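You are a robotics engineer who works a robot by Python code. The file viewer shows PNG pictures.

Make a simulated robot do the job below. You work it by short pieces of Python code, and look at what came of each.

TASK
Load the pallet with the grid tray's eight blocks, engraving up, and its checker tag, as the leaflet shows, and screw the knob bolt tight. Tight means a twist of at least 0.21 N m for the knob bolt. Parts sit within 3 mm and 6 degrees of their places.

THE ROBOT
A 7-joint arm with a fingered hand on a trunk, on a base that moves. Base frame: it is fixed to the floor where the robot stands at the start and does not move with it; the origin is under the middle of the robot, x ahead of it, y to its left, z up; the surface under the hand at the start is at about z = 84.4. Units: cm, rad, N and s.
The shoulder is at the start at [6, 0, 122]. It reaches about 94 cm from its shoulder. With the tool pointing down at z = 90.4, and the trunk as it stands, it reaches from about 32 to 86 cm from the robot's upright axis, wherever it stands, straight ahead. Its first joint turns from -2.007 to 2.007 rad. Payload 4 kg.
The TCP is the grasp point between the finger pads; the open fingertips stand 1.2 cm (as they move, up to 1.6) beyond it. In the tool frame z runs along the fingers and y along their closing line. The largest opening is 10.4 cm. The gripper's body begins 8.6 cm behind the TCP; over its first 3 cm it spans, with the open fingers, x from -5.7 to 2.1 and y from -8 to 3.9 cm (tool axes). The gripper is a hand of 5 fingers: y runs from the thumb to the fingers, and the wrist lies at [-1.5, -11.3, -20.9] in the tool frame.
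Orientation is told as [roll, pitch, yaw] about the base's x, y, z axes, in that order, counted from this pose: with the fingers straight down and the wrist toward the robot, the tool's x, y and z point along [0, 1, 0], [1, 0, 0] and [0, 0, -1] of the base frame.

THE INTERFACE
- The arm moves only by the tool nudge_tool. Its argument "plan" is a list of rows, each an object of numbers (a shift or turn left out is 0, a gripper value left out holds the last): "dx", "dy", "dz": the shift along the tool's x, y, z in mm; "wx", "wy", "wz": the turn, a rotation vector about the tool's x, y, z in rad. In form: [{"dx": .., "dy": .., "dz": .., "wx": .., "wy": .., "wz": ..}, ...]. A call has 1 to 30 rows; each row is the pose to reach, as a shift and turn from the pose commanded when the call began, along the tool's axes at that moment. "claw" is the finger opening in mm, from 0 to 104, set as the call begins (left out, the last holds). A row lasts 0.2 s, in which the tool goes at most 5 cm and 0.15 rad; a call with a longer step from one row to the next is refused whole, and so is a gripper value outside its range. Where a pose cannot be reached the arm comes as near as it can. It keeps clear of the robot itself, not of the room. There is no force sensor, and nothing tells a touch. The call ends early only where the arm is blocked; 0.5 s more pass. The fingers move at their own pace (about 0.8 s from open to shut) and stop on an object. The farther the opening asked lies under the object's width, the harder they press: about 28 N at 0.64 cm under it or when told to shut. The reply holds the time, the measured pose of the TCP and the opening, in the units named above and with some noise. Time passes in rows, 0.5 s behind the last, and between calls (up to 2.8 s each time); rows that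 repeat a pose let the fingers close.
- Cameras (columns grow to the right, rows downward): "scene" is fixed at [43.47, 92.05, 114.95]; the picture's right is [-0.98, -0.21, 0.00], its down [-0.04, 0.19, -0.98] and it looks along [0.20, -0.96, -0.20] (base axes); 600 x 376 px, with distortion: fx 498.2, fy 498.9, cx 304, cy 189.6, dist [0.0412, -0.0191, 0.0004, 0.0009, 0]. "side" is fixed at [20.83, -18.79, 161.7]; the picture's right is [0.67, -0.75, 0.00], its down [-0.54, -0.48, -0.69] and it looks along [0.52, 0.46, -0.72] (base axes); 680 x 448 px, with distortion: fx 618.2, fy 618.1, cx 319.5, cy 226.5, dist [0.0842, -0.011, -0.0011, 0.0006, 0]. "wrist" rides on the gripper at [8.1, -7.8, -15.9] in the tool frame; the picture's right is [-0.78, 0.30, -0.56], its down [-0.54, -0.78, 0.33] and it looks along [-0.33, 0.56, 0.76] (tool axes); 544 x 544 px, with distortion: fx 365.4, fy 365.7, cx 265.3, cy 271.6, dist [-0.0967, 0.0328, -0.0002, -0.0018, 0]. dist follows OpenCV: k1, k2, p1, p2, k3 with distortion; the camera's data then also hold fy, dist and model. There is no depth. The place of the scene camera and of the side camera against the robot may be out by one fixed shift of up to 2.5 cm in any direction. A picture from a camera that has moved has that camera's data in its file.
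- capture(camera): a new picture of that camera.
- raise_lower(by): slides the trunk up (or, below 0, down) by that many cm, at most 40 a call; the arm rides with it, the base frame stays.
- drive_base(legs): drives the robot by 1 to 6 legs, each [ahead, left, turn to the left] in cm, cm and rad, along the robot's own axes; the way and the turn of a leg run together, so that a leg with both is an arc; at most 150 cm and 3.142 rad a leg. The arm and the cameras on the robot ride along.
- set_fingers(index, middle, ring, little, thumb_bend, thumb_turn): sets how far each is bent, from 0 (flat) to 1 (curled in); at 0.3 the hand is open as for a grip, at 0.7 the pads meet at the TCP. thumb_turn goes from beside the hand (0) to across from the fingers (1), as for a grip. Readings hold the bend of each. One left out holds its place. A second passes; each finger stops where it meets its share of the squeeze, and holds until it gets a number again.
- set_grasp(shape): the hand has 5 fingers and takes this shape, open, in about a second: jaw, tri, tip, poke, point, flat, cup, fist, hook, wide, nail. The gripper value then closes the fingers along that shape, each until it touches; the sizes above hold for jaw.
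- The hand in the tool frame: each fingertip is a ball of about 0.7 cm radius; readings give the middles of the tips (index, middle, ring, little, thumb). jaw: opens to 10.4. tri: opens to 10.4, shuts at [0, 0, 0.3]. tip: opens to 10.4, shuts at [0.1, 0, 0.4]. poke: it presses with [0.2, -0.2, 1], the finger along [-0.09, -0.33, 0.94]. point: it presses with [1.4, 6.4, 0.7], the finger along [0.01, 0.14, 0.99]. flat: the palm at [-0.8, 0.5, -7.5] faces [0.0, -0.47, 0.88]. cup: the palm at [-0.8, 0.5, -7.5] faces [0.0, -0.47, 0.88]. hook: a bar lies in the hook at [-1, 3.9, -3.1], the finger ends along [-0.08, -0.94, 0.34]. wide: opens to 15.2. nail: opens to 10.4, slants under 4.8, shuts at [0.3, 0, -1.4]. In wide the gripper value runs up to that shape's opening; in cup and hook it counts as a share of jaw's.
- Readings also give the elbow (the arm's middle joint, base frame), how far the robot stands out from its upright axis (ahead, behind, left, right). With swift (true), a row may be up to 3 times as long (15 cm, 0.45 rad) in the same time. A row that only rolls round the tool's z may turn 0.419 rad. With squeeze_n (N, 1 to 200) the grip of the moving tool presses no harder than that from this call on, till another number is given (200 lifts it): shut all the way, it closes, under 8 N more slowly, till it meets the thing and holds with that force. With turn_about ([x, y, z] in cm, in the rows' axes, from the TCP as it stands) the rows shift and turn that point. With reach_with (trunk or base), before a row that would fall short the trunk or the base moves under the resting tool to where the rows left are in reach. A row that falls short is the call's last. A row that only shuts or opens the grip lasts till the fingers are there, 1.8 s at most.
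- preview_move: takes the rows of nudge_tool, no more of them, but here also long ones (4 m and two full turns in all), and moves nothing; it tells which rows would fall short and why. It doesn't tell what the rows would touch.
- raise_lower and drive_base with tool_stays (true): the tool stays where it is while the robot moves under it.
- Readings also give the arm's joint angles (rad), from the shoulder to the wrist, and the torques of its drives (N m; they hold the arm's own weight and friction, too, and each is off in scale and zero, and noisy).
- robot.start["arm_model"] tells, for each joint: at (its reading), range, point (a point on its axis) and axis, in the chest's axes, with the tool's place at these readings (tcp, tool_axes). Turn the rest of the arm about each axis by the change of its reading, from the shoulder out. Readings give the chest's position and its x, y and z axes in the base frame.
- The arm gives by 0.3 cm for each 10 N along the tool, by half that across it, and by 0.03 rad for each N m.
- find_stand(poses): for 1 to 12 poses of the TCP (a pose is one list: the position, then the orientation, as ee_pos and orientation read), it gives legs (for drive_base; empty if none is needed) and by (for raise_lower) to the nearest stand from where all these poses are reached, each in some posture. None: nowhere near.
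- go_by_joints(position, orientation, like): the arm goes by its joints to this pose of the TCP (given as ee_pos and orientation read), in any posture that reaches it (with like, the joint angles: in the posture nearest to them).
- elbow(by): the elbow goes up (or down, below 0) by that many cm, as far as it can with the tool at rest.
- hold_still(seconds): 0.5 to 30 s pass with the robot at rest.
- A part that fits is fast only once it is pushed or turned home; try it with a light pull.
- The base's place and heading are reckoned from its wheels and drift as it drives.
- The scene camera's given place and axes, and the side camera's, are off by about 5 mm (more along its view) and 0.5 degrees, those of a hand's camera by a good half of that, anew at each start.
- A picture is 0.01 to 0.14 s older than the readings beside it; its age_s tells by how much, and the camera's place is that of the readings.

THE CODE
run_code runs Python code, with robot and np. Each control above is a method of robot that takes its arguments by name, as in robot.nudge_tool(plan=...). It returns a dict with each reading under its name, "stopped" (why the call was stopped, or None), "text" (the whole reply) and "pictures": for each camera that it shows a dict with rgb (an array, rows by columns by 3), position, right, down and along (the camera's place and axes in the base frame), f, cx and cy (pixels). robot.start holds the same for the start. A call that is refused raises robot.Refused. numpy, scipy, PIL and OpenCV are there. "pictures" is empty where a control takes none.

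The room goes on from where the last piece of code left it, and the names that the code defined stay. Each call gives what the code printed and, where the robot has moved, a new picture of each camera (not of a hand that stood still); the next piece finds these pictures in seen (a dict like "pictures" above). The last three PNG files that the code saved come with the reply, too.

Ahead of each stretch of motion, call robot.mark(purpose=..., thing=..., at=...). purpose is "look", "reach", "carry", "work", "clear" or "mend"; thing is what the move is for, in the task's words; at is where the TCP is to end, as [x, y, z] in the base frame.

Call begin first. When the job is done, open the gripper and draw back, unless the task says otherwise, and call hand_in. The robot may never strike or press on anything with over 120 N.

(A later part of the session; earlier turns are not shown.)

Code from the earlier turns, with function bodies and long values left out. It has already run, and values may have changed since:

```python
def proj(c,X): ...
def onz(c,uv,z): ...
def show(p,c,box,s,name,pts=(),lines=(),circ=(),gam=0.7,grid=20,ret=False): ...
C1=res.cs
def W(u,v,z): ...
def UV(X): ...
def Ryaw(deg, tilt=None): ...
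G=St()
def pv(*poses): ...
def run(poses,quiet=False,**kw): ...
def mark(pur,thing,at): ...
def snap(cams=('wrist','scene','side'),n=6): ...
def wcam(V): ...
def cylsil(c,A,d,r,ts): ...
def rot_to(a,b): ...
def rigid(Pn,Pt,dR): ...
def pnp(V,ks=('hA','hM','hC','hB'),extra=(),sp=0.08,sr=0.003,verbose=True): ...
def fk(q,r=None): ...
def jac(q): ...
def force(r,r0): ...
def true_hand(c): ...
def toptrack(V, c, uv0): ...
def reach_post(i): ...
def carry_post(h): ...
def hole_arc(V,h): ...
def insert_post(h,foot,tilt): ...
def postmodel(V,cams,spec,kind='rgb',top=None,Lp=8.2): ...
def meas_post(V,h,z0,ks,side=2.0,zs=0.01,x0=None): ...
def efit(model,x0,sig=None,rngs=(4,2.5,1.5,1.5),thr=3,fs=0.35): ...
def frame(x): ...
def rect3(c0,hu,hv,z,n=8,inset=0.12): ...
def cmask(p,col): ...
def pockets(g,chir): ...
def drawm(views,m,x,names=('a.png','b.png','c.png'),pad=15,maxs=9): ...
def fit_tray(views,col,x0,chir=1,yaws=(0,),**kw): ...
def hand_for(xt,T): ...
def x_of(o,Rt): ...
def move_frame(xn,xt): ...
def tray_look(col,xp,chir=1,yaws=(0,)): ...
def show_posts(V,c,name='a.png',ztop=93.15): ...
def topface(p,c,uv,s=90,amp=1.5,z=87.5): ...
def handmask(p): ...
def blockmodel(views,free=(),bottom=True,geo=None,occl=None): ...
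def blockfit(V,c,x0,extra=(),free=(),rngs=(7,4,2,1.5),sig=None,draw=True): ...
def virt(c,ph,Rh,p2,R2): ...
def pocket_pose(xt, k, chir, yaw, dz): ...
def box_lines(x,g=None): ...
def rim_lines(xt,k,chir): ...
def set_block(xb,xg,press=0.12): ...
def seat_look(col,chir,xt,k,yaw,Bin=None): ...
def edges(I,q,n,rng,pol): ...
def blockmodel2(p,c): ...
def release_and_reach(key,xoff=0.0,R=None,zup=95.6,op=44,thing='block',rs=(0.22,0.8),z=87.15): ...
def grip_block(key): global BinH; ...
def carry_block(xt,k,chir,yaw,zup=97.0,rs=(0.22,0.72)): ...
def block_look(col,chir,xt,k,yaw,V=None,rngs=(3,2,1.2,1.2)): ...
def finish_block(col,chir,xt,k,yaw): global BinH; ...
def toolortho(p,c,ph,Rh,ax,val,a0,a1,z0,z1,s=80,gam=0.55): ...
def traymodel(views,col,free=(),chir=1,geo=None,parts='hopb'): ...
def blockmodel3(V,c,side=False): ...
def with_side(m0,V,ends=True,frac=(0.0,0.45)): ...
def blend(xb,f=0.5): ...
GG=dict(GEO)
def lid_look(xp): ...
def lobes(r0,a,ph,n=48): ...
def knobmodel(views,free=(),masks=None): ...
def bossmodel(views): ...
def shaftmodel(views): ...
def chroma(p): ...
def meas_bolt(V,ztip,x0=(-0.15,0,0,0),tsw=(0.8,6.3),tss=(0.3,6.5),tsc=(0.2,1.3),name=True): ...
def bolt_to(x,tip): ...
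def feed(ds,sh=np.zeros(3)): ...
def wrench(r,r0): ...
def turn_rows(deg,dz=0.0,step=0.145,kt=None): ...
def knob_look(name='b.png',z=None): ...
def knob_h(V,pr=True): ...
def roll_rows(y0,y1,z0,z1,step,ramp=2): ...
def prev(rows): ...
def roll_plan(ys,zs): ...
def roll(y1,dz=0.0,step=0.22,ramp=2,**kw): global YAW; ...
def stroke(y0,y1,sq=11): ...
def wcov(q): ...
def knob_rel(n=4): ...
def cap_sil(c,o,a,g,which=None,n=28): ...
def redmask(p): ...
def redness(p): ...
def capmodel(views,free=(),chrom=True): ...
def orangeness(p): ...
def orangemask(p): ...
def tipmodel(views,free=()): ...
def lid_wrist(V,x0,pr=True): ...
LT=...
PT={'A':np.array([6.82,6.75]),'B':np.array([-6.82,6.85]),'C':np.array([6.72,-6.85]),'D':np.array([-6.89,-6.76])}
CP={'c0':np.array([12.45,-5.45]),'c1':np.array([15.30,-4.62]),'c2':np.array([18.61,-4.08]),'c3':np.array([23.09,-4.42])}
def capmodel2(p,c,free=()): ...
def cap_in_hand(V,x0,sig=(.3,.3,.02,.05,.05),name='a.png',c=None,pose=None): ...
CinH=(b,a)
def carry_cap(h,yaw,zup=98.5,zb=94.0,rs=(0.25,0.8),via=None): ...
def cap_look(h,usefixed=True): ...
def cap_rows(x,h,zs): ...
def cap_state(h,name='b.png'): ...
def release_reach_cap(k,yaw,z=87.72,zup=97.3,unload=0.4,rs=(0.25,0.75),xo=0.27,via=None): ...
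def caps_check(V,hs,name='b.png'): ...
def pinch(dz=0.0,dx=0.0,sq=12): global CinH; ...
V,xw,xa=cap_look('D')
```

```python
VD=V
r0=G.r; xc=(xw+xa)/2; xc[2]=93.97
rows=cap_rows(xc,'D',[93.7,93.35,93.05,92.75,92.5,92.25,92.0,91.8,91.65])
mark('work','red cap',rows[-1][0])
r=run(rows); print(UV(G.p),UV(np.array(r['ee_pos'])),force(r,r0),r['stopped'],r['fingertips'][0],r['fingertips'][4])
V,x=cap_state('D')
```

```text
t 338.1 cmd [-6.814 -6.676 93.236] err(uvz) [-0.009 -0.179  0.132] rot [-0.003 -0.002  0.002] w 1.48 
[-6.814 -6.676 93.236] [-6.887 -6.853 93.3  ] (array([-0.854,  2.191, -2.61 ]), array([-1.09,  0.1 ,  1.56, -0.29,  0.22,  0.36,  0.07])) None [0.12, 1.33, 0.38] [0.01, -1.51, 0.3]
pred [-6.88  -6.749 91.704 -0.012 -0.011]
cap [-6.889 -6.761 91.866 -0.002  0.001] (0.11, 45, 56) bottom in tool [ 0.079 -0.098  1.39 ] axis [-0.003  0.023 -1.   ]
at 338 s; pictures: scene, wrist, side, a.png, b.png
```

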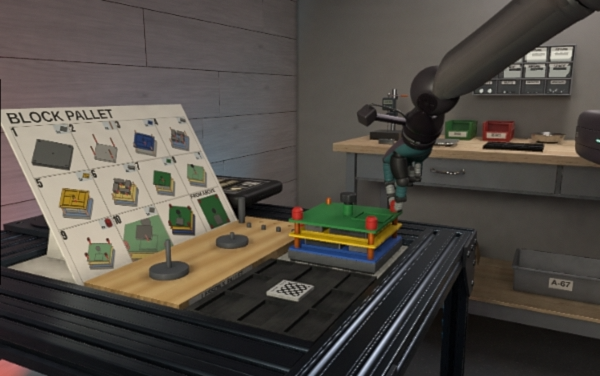

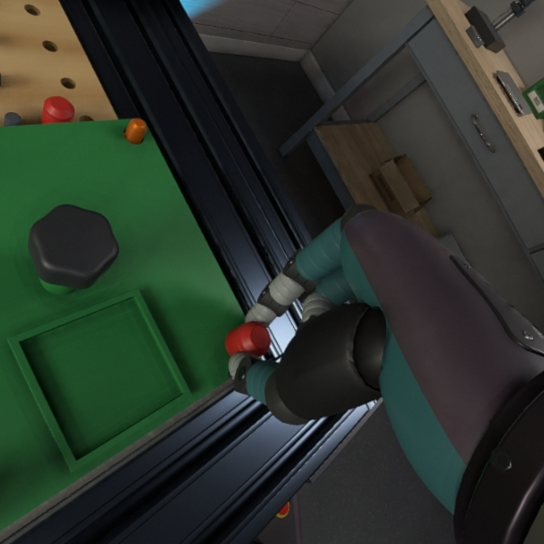

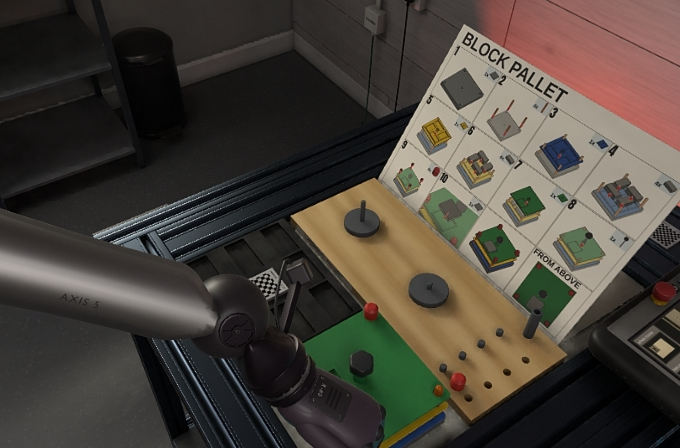

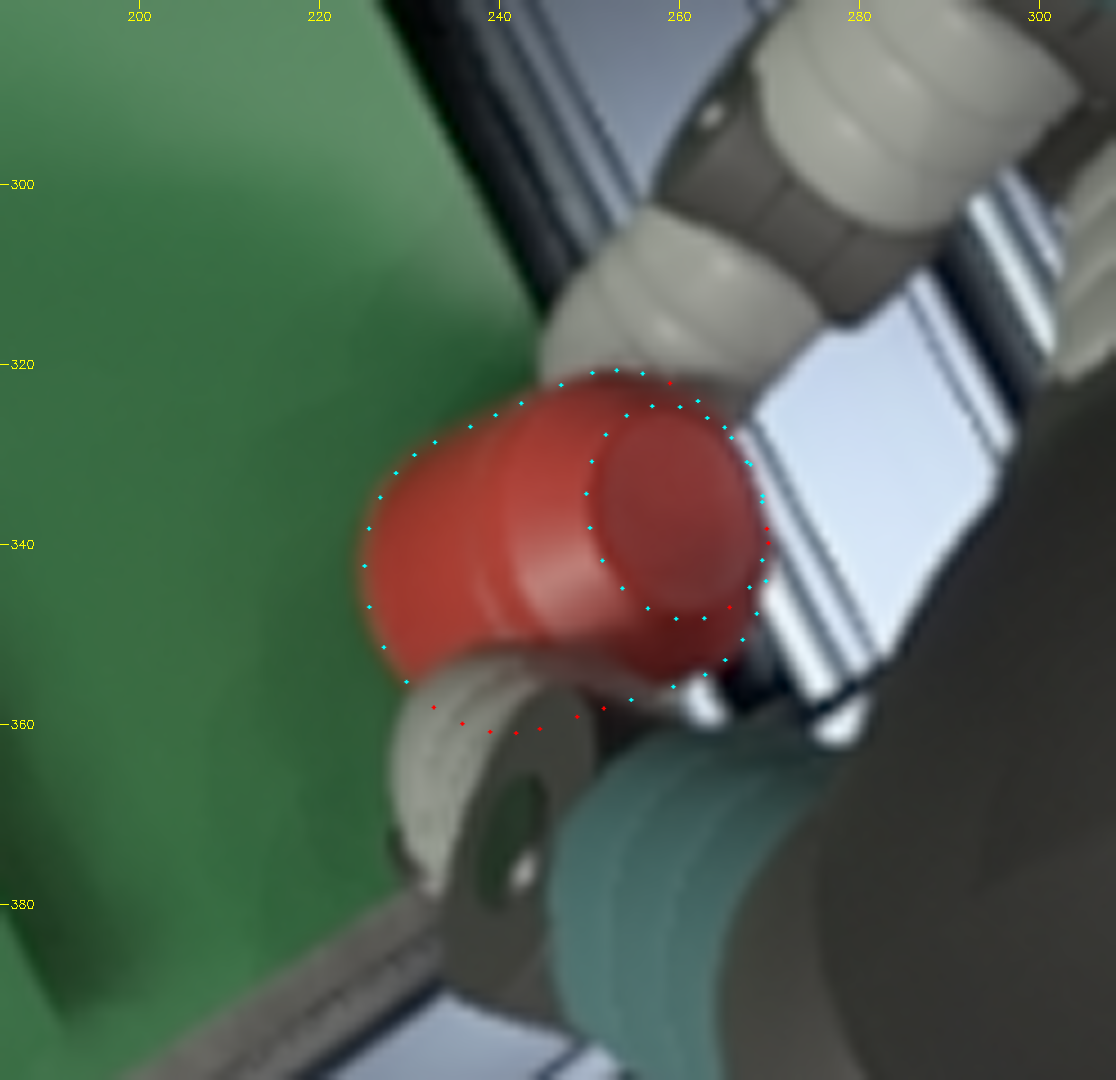

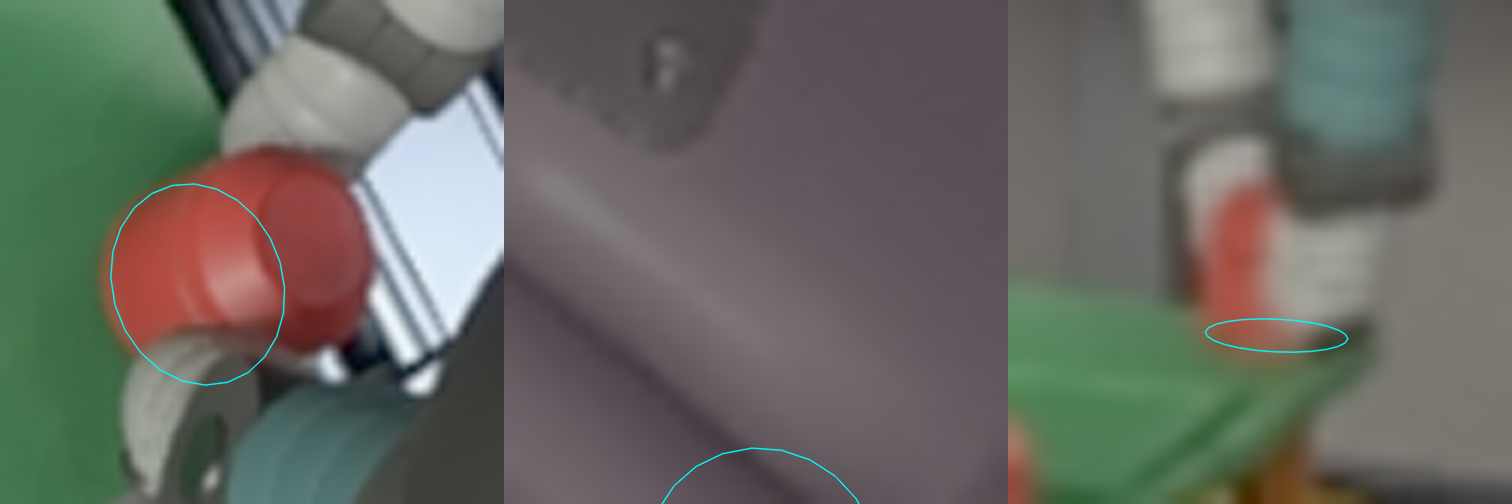

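```python
VD2=V
for px in [(592,345),(600,372),(640,400),(625,310)]:
    print(px,[np.round(UV(onz(C1['side'],np.array(px,float),z)),1) for z in (85,88,91)])
R=Ryaw(62); p=W(*CP['c0'],87.72)
print(pv((W(-6.8,-6.7,97.5),G.R),(W(12.45,-5.45,97.5),R),(p,R)))
print(G.r['fingertips'],G.r['joint_angles'] if 'joint_angles' in G.r else [k for k in G.r])
```

```text
(592, 345) [array([ 33.3, -10.7,  85. ]), array([ 30.9, -11.5,  88. ]), array([ 28.6, -12.3,  91. ])]
(600, 372) [array([ 30.7, -14.1,  85. ]), array([ 28.4, -14.8,  88. ]), array([ 26.2, -15.4,  91. ])]
(640, 400) [array([ 31.6, -19.6,  85. ]), array([ 29.3, -20. ,  88. ]), array([ 27. , -20.5,  91. ])]
(625, 310) [array([42.3, -9.3, 85. ]), array([ 39.5, -10.1,  88. ]), array([ 36.8, -11. ,  91. ])]
every row is in reach
[[0.12, 1.33, 0.38], [-0.75, -0.31, -5.82], [-2.56, -0.51, -6.64], [-3.6, -0.52, -7.08], [0.01, -1.51, 0.3]] ['stopped', 'text', 'time', 'ee_pos', 'orientation', 'width', 'shape', 'bend', 'fingertips', 'joint angles', 'joint torques', 'elbow', "joints allow a turn about the tool's z of", 'trunk travel left (down, up)', 'robot x, y, heading', 'stands out', 'chest position', 'chest axes', 'pictures']
at 338 s; pictures: scene, wrist, side
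```

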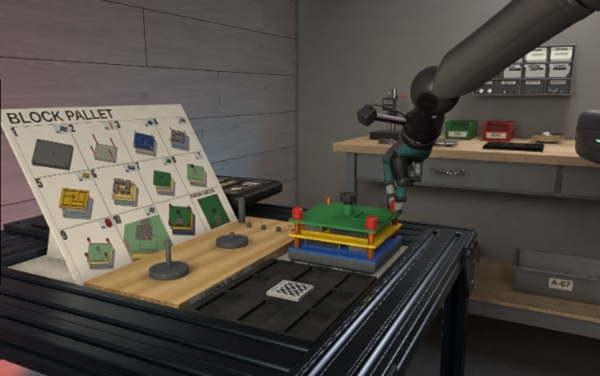

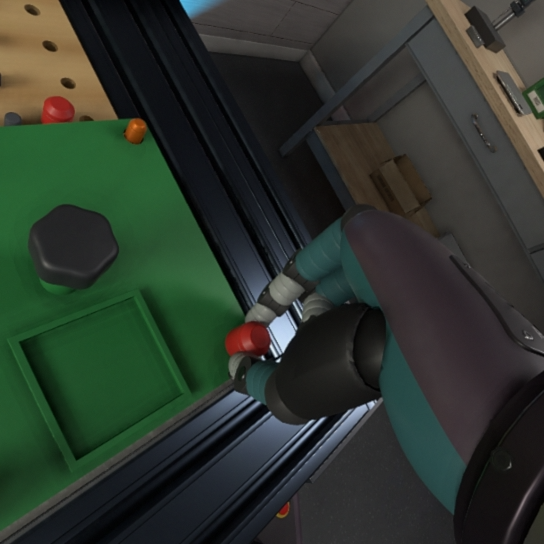

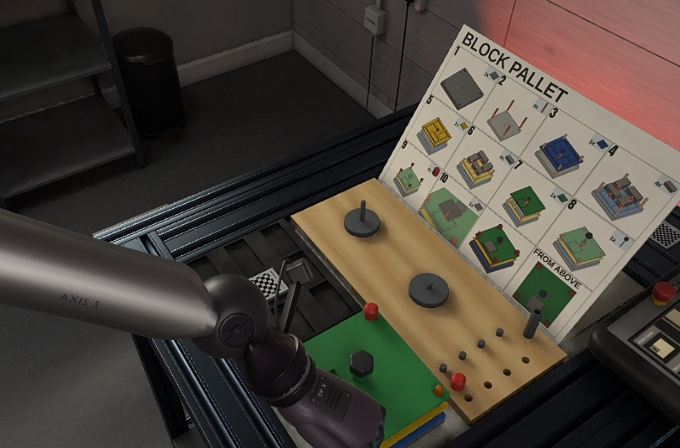

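```python
V,cb=release_reach_cap('c0',58,zup=97.3,xo=0.05,rs=(0.14,0.8))
caps_check(V,'ABD')
```

```text
t 339.1 cmd [-6.814 -6.676 93.636] err(uvz) [ 0.063 -0.093 -0.008] rot [-0.001 -0.003  0.002] w 2.85 
t 344.8 cmd [12.532 -5.356 87.72 ] err(uvz) [ 0.02  -0.105  0.025] rot [-0.002 -0.001  0.003] w 2.92 
[0.0, 2.27, 0.33] [-0.15, -2.2, 0.28]
cap [12.392 -5.512 86.148  0.001 -0.   ] (0.15, 43, 56) bottom in tool [ 0.114 -0.126  1.597] axis [-0.004 -0.    -1.   ]
A [ 6.761  6.774 92.062 -0.03   0.002] (0.15, 50, 72) off [-0.059  0.024]
B [-6.797  6.914 91.99  -0.026 -0.023] (0.11, 55, 72) off [0.023 0.064]
D [-6.9   -6.702 91.958 -0.003 -0.011] (0.05, 29, 72) off [-0.01   0.058]
at 345 s; pictures: scene, wrist, side, a.png, b.png
```

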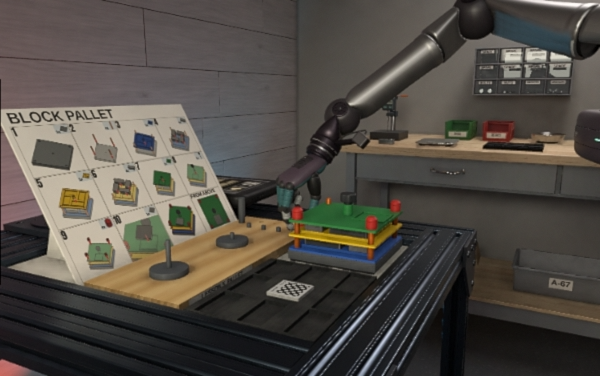

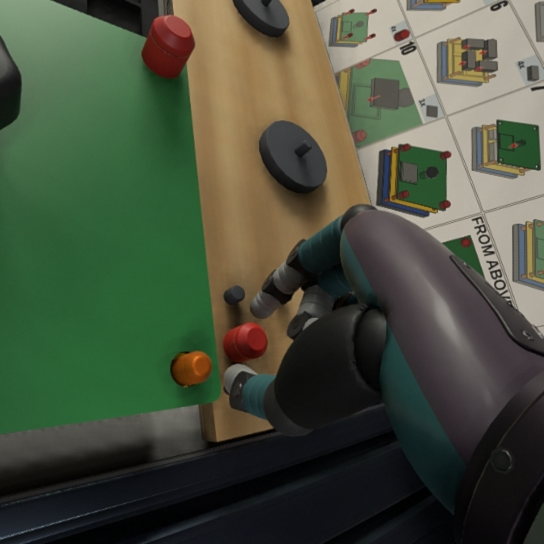

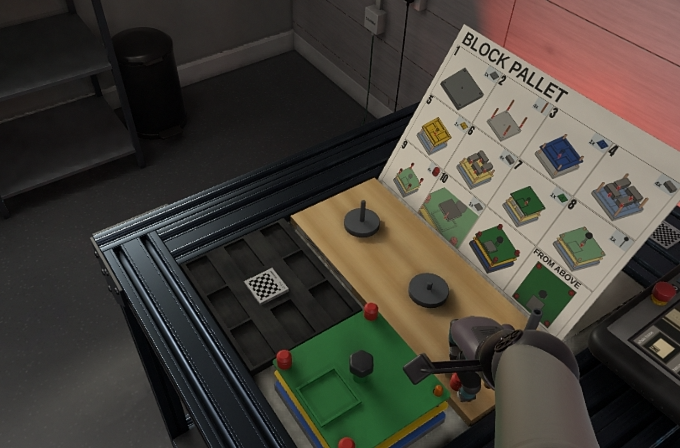

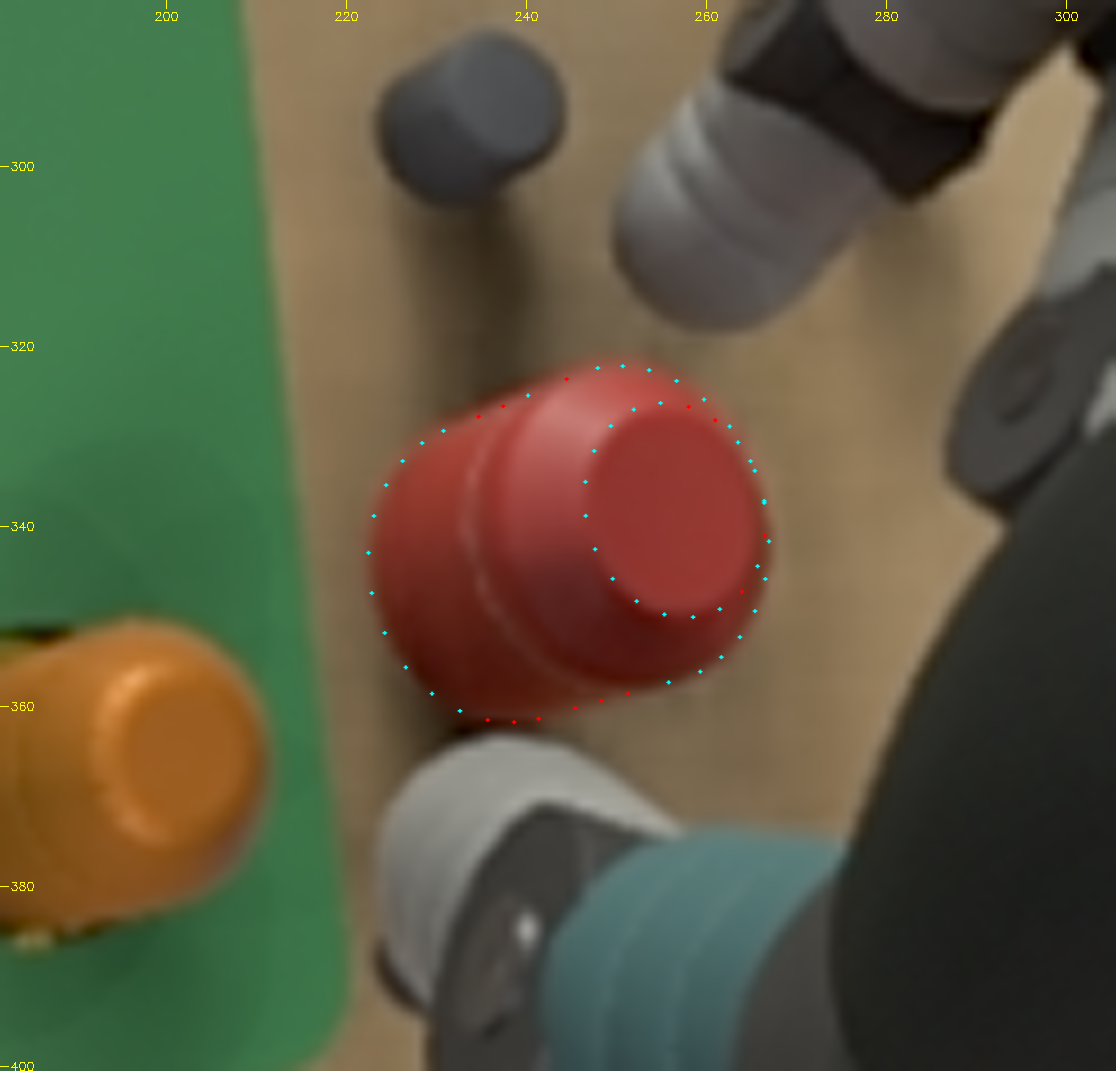

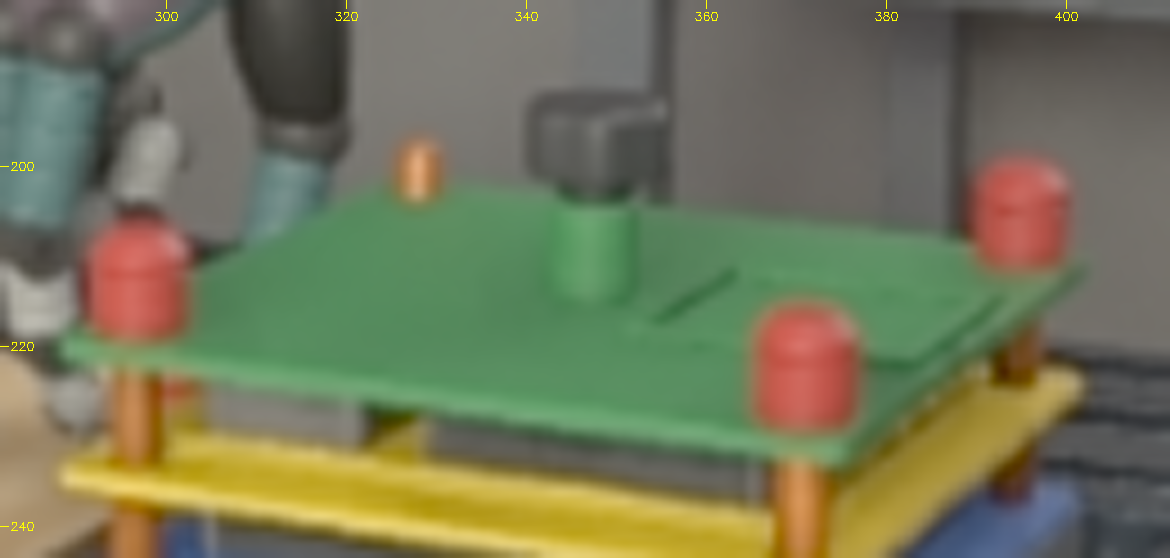

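```python
VC0=V
pinch(0.0,0.14)
show(VC0['wrist'],wcam(VC0),(320,0,470,230),5,'c.png',gam=0.8)
```

```text
t 346.2 cmd [12.414 -5.282 87.72 ] err(uvz) [-0.167  0.008  0.004] rot [-0.    -0.001  0.005] w 1.42 
[0.07, 1.2, 0.37] [-0.03, -1.56, 0.37]
cap [12.222 -5.494 86.154  0.041  0.017] (0.13, 39, 56) bottom in tool [-0.093 -0.202  1.57 ] axis [-0.027  0.037 -0.999]
at 346 s; pictures: scene, wrist, side, a.png, c.png
```

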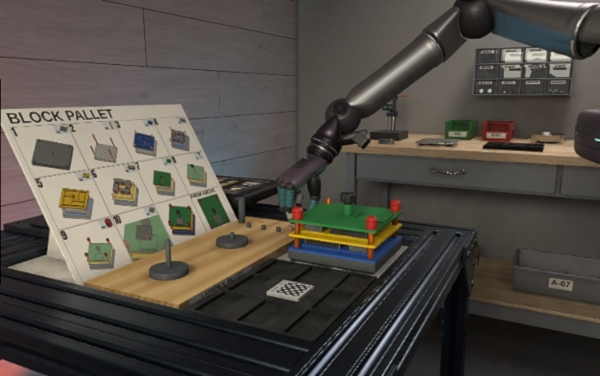

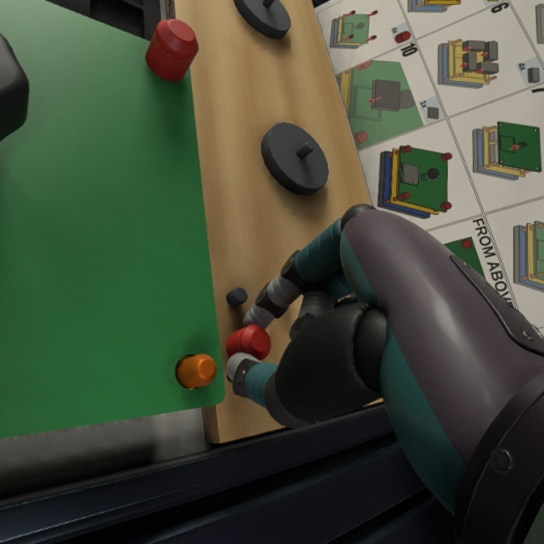

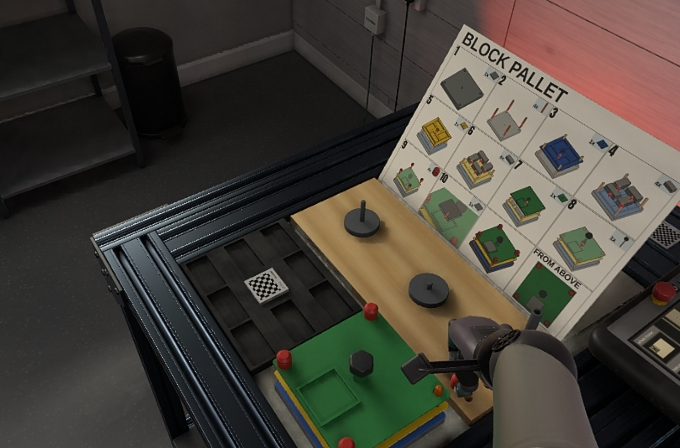

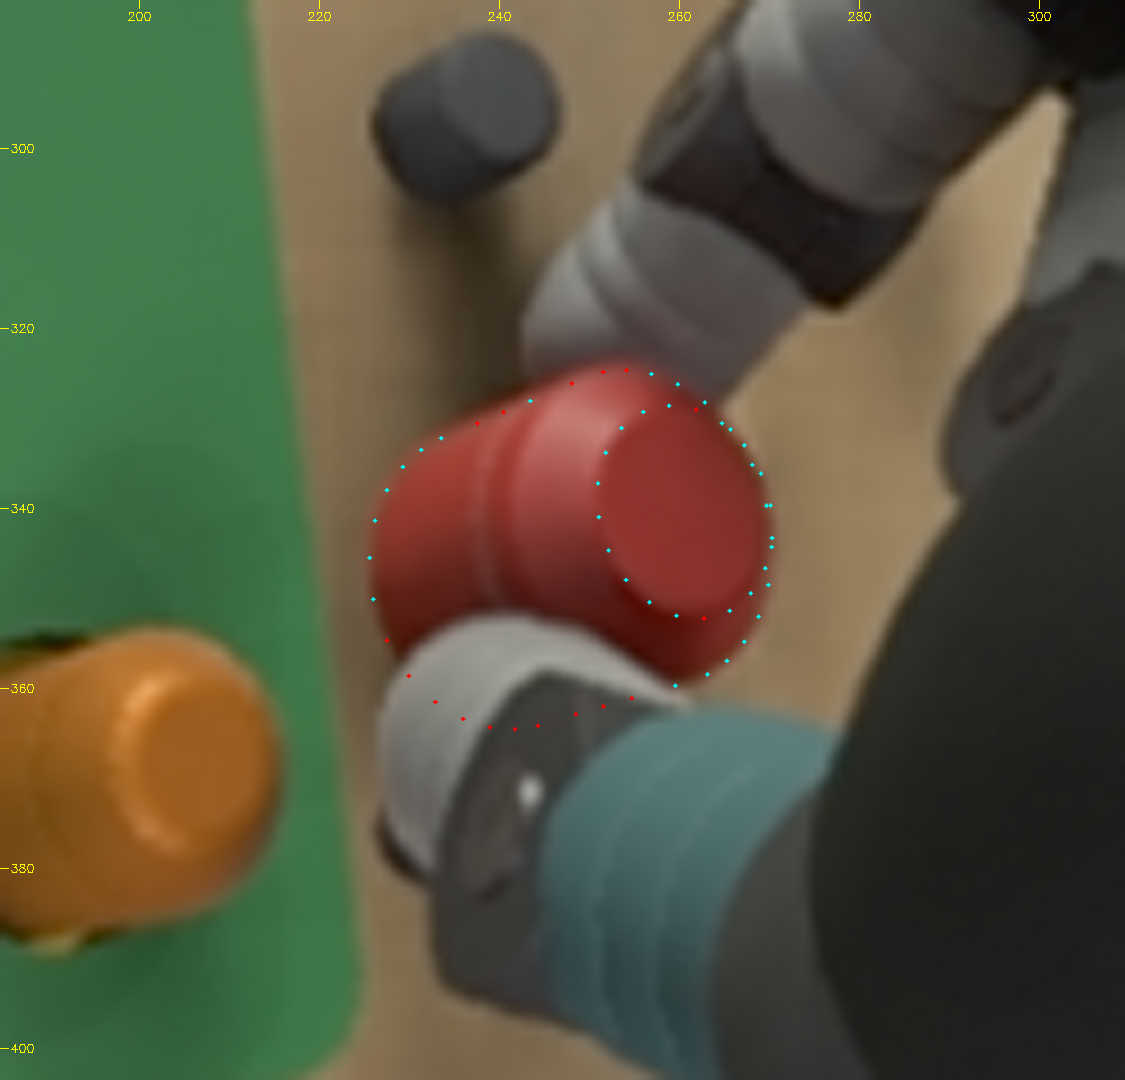

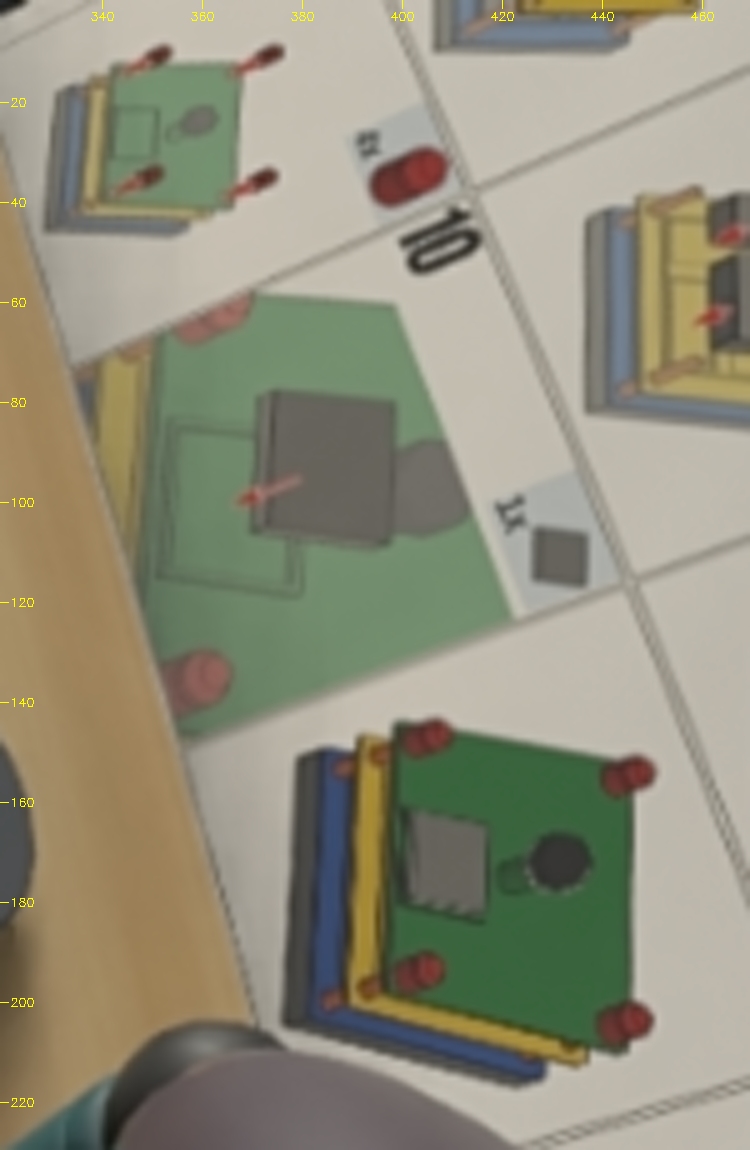

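```python
CinH=(CinH[0],np.array([-0.015,0.028,-1.0]))
R=Ryaw(58); p=W(*PT['C'],94.0)-R@CinH[0]
carry_cap('C',58,zup=96.7)
V,xw,xa=cap_look('C')
```

```text
t 348.6 cmd [ 6.748 -6.547 95.573] err(uvz) [0.004 0.002 0.153] rot [-0.001 -0.     0.004] w 1.42 
[0.2, 1.13, 0.38] [0.1, -1.62, 0.31]
lid seen [-0.033 -0.005 92.121 -0.004  0.001 -0.005] (0.13, 52, 104)
pred [ 6.674 -6.792 94.039  0.007  0.011]
cap [ 6.619 -6.753 94.056  0.031  0.01 ] (0.15, 43, 56) bottom in tool [-0.025 -0.198  1.552] axis [-0.036  0.04  -0.999]
all views [ 6.62  -6.751 94.049  0.032  0.008] (0.19, 64, 128) off post [-0.1    0.099]
at 349 s; pictures: scene, wrist, side, a.png, b.png
```

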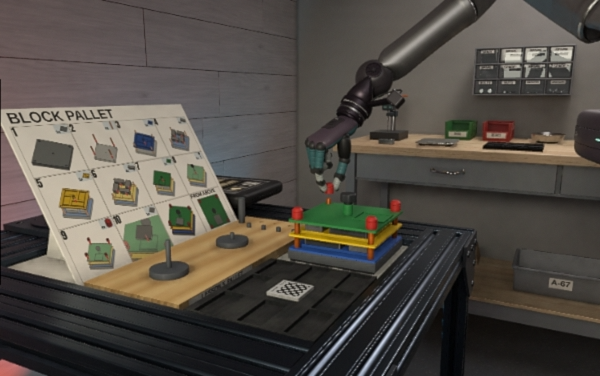

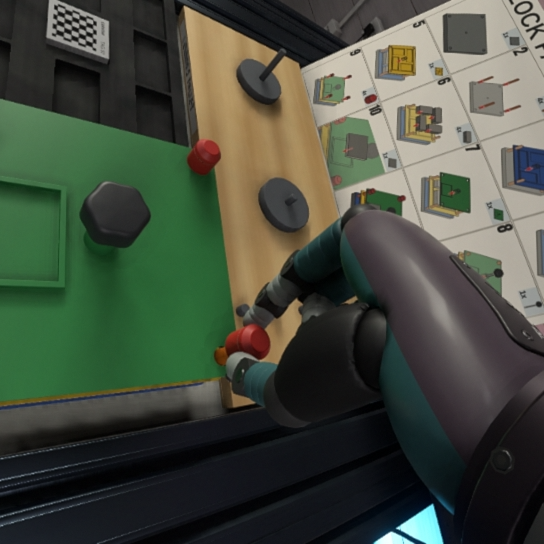

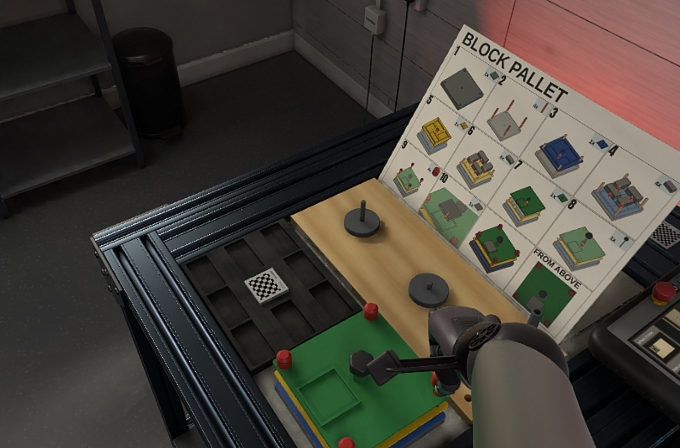

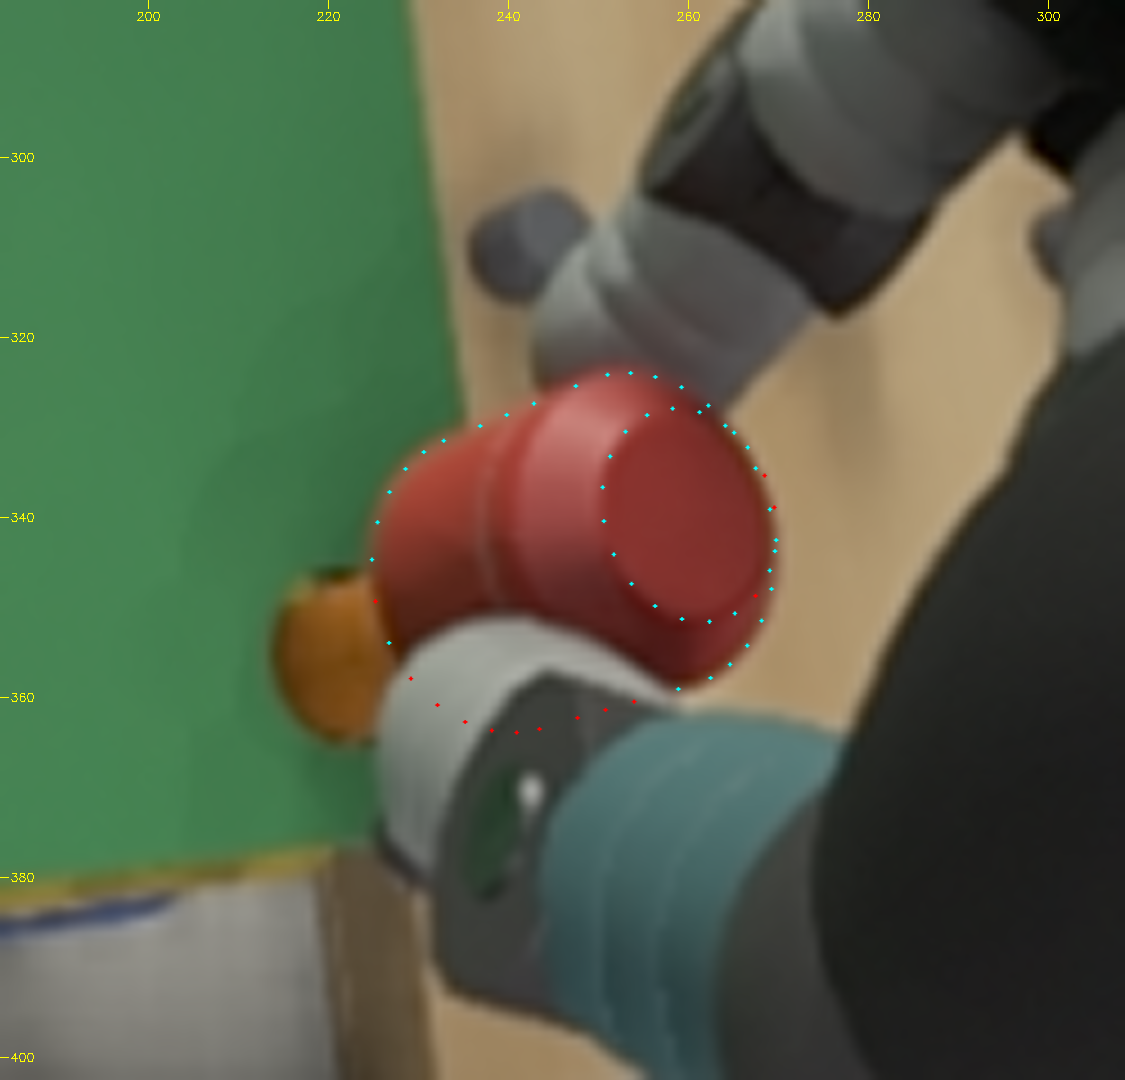

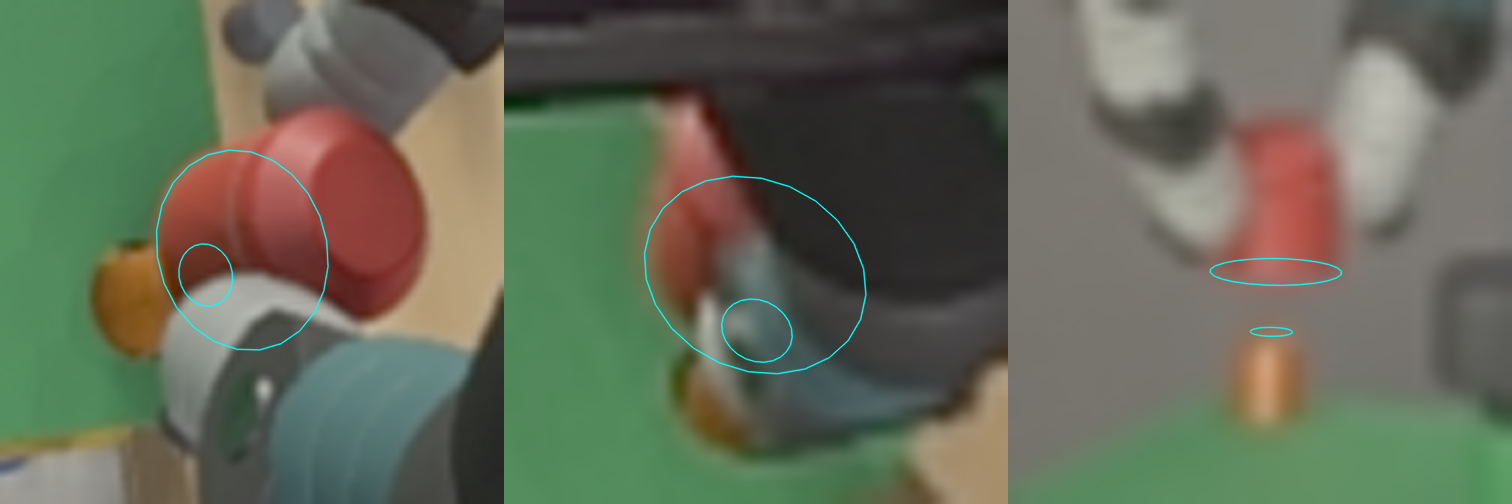

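```python
VC=V
r0=G.r; xc=(xw+xa)/2
rows=cap_rows(xc,'C',[93.75,93.4,93.05,92.75,92.5,92.25,92.0,91.8,91.65])
mark('work','red cap',rows[-1][0])
r=run(rows); print(UV(G.p),UV(np.array(r['ee_pos'])),force(r,r0),r['stopped'],r['fingertips'][0],r['fingertips'][4])
V,x=cap_state('C')
```

```text
t 350.7 cmd [ 6.82  -6.653 93.173] err(uvz) [-0.103 -0.048  0.247] rot [ 0.002 -0.002  0.   ] w 1.42 
[ 6.82  -6.653 93.173] [ 6.726 -6.694 93.37 ] (array([-0.58 ,  0.88 , -3.636]), array([-0.48,  1.52, -1.13,  1.25, -0.14,  0.18, -0.03])) None [0.15, 1.12, 0.43] [0.1, -1.62, 0.31]
pred [ 6.752 -6.889 91.805 -0.012  0.001]
cap [ 6.709 -6.845 91.878  0.011 -0.008] (0.15, 40, 56) bottom in tool [-0.035 -0.186  1.496] axis [-0.039  0.033 -0.999]
at 351 s; pictures: scene, wrist, side, a.png, b.png
```

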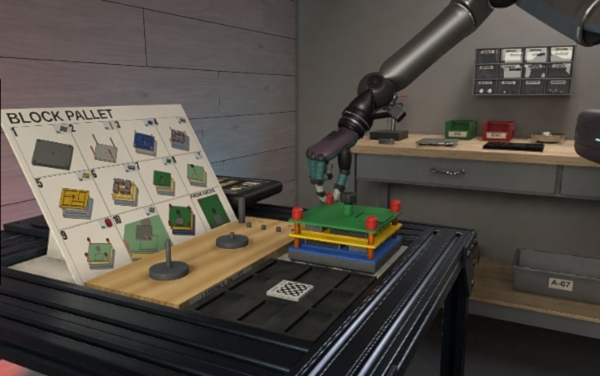

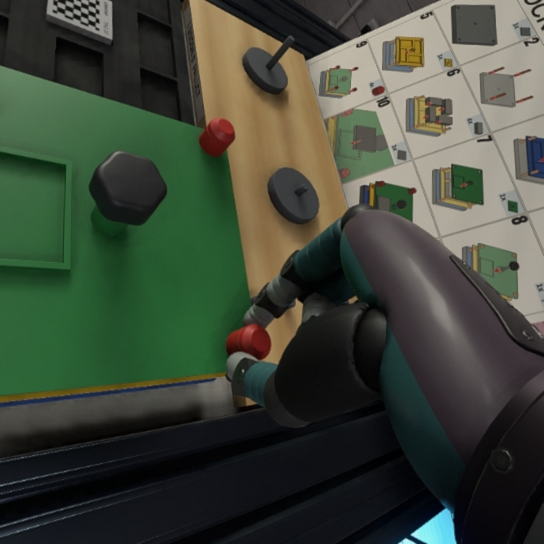

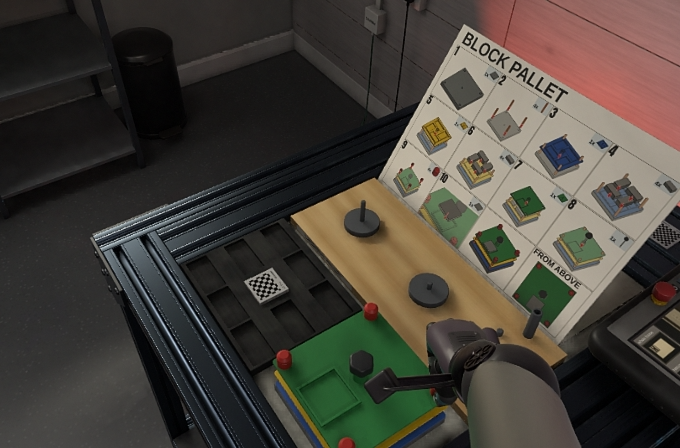

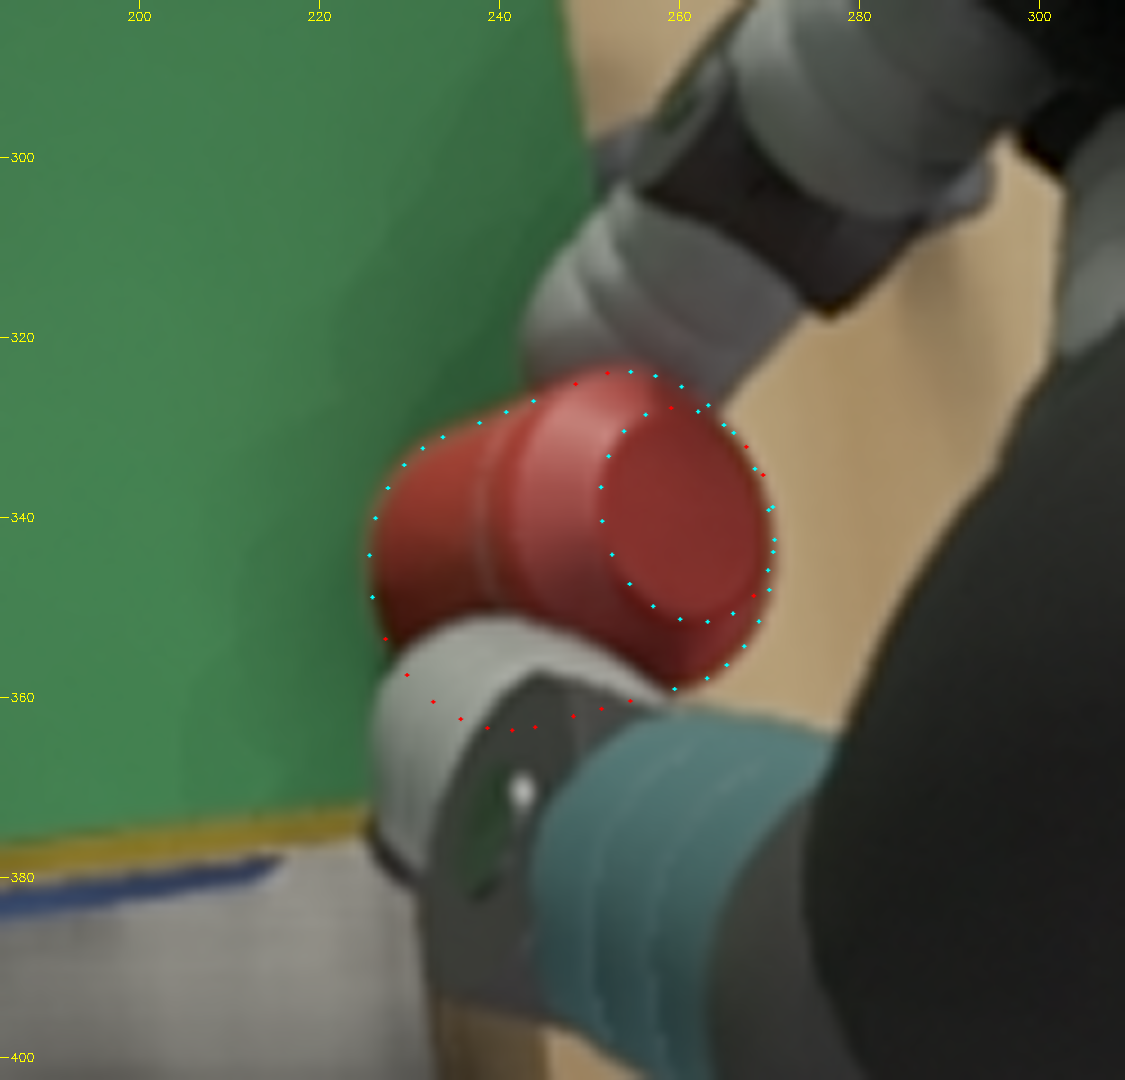

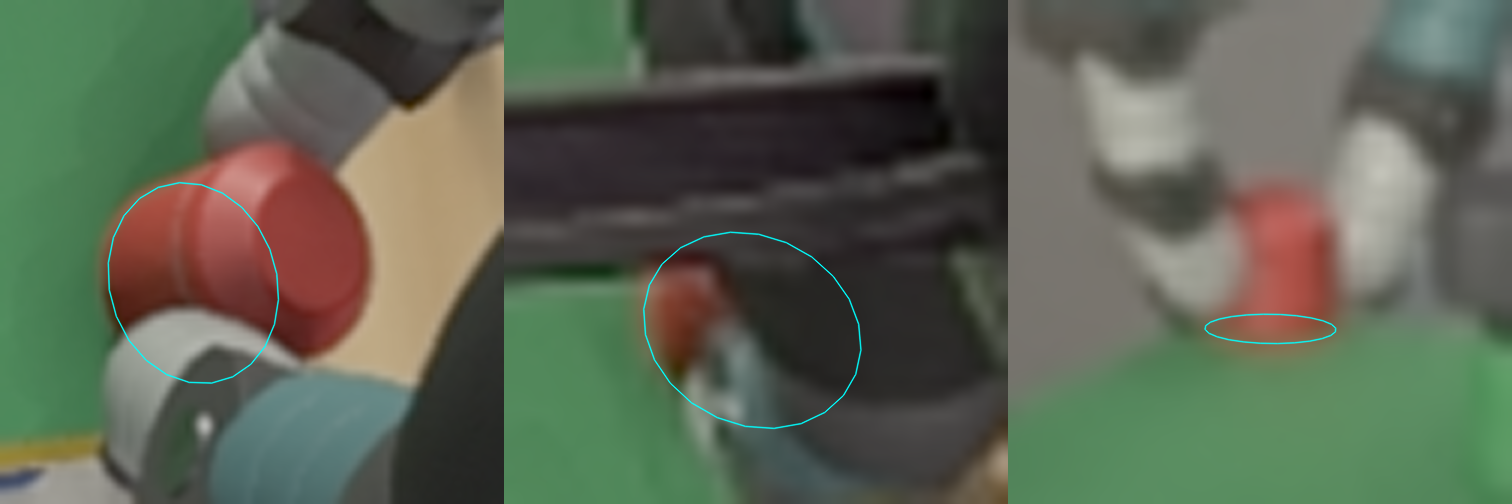

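```python
V=snap(('side','scene'),n=24); VT0=V
X=W(-0.44,23.17,86.39)
q=proj(C1['side'],X); show(V['side'],C1['side'],(q[0]-35,q[1]-30,q[0]+35,q[1]+32),14,'a.png',gam=0.45)
q=proj(C1['scene'],X); show(V['scene'],C1['scene'],(q[0]-40,q[1]-20,q[0]+40,q[1]+24),14,'b.png',gam=0.45)
cC=lid_wrist(VC,LT)[0]
q=proj(cC,X); show(VC['wrist'],cC,(q[0]-50,0,q[0]+55,q[1]+55),10,'c.png',gam=0.45)
print(GG)
```

```text
lid seen [-0.033 -0.005 92.121 -0.004  0.001 -0.005] (0.13, 52, 104)
{'hr': 0.575, 'half': 8.0, 'deck': 0.47, 'a': 5.965, 'w': 3.62, 'l': 7.11, 'br': 0.82, 'bh': 1.97, 'pitch': 6.8, 'th': 0.35, 'fu': -4.72, 'fv': 0.0, 'fh': 2.6, 'fz': 0.35}
at 351 s; pictures: a.png, b.png, c.png
```

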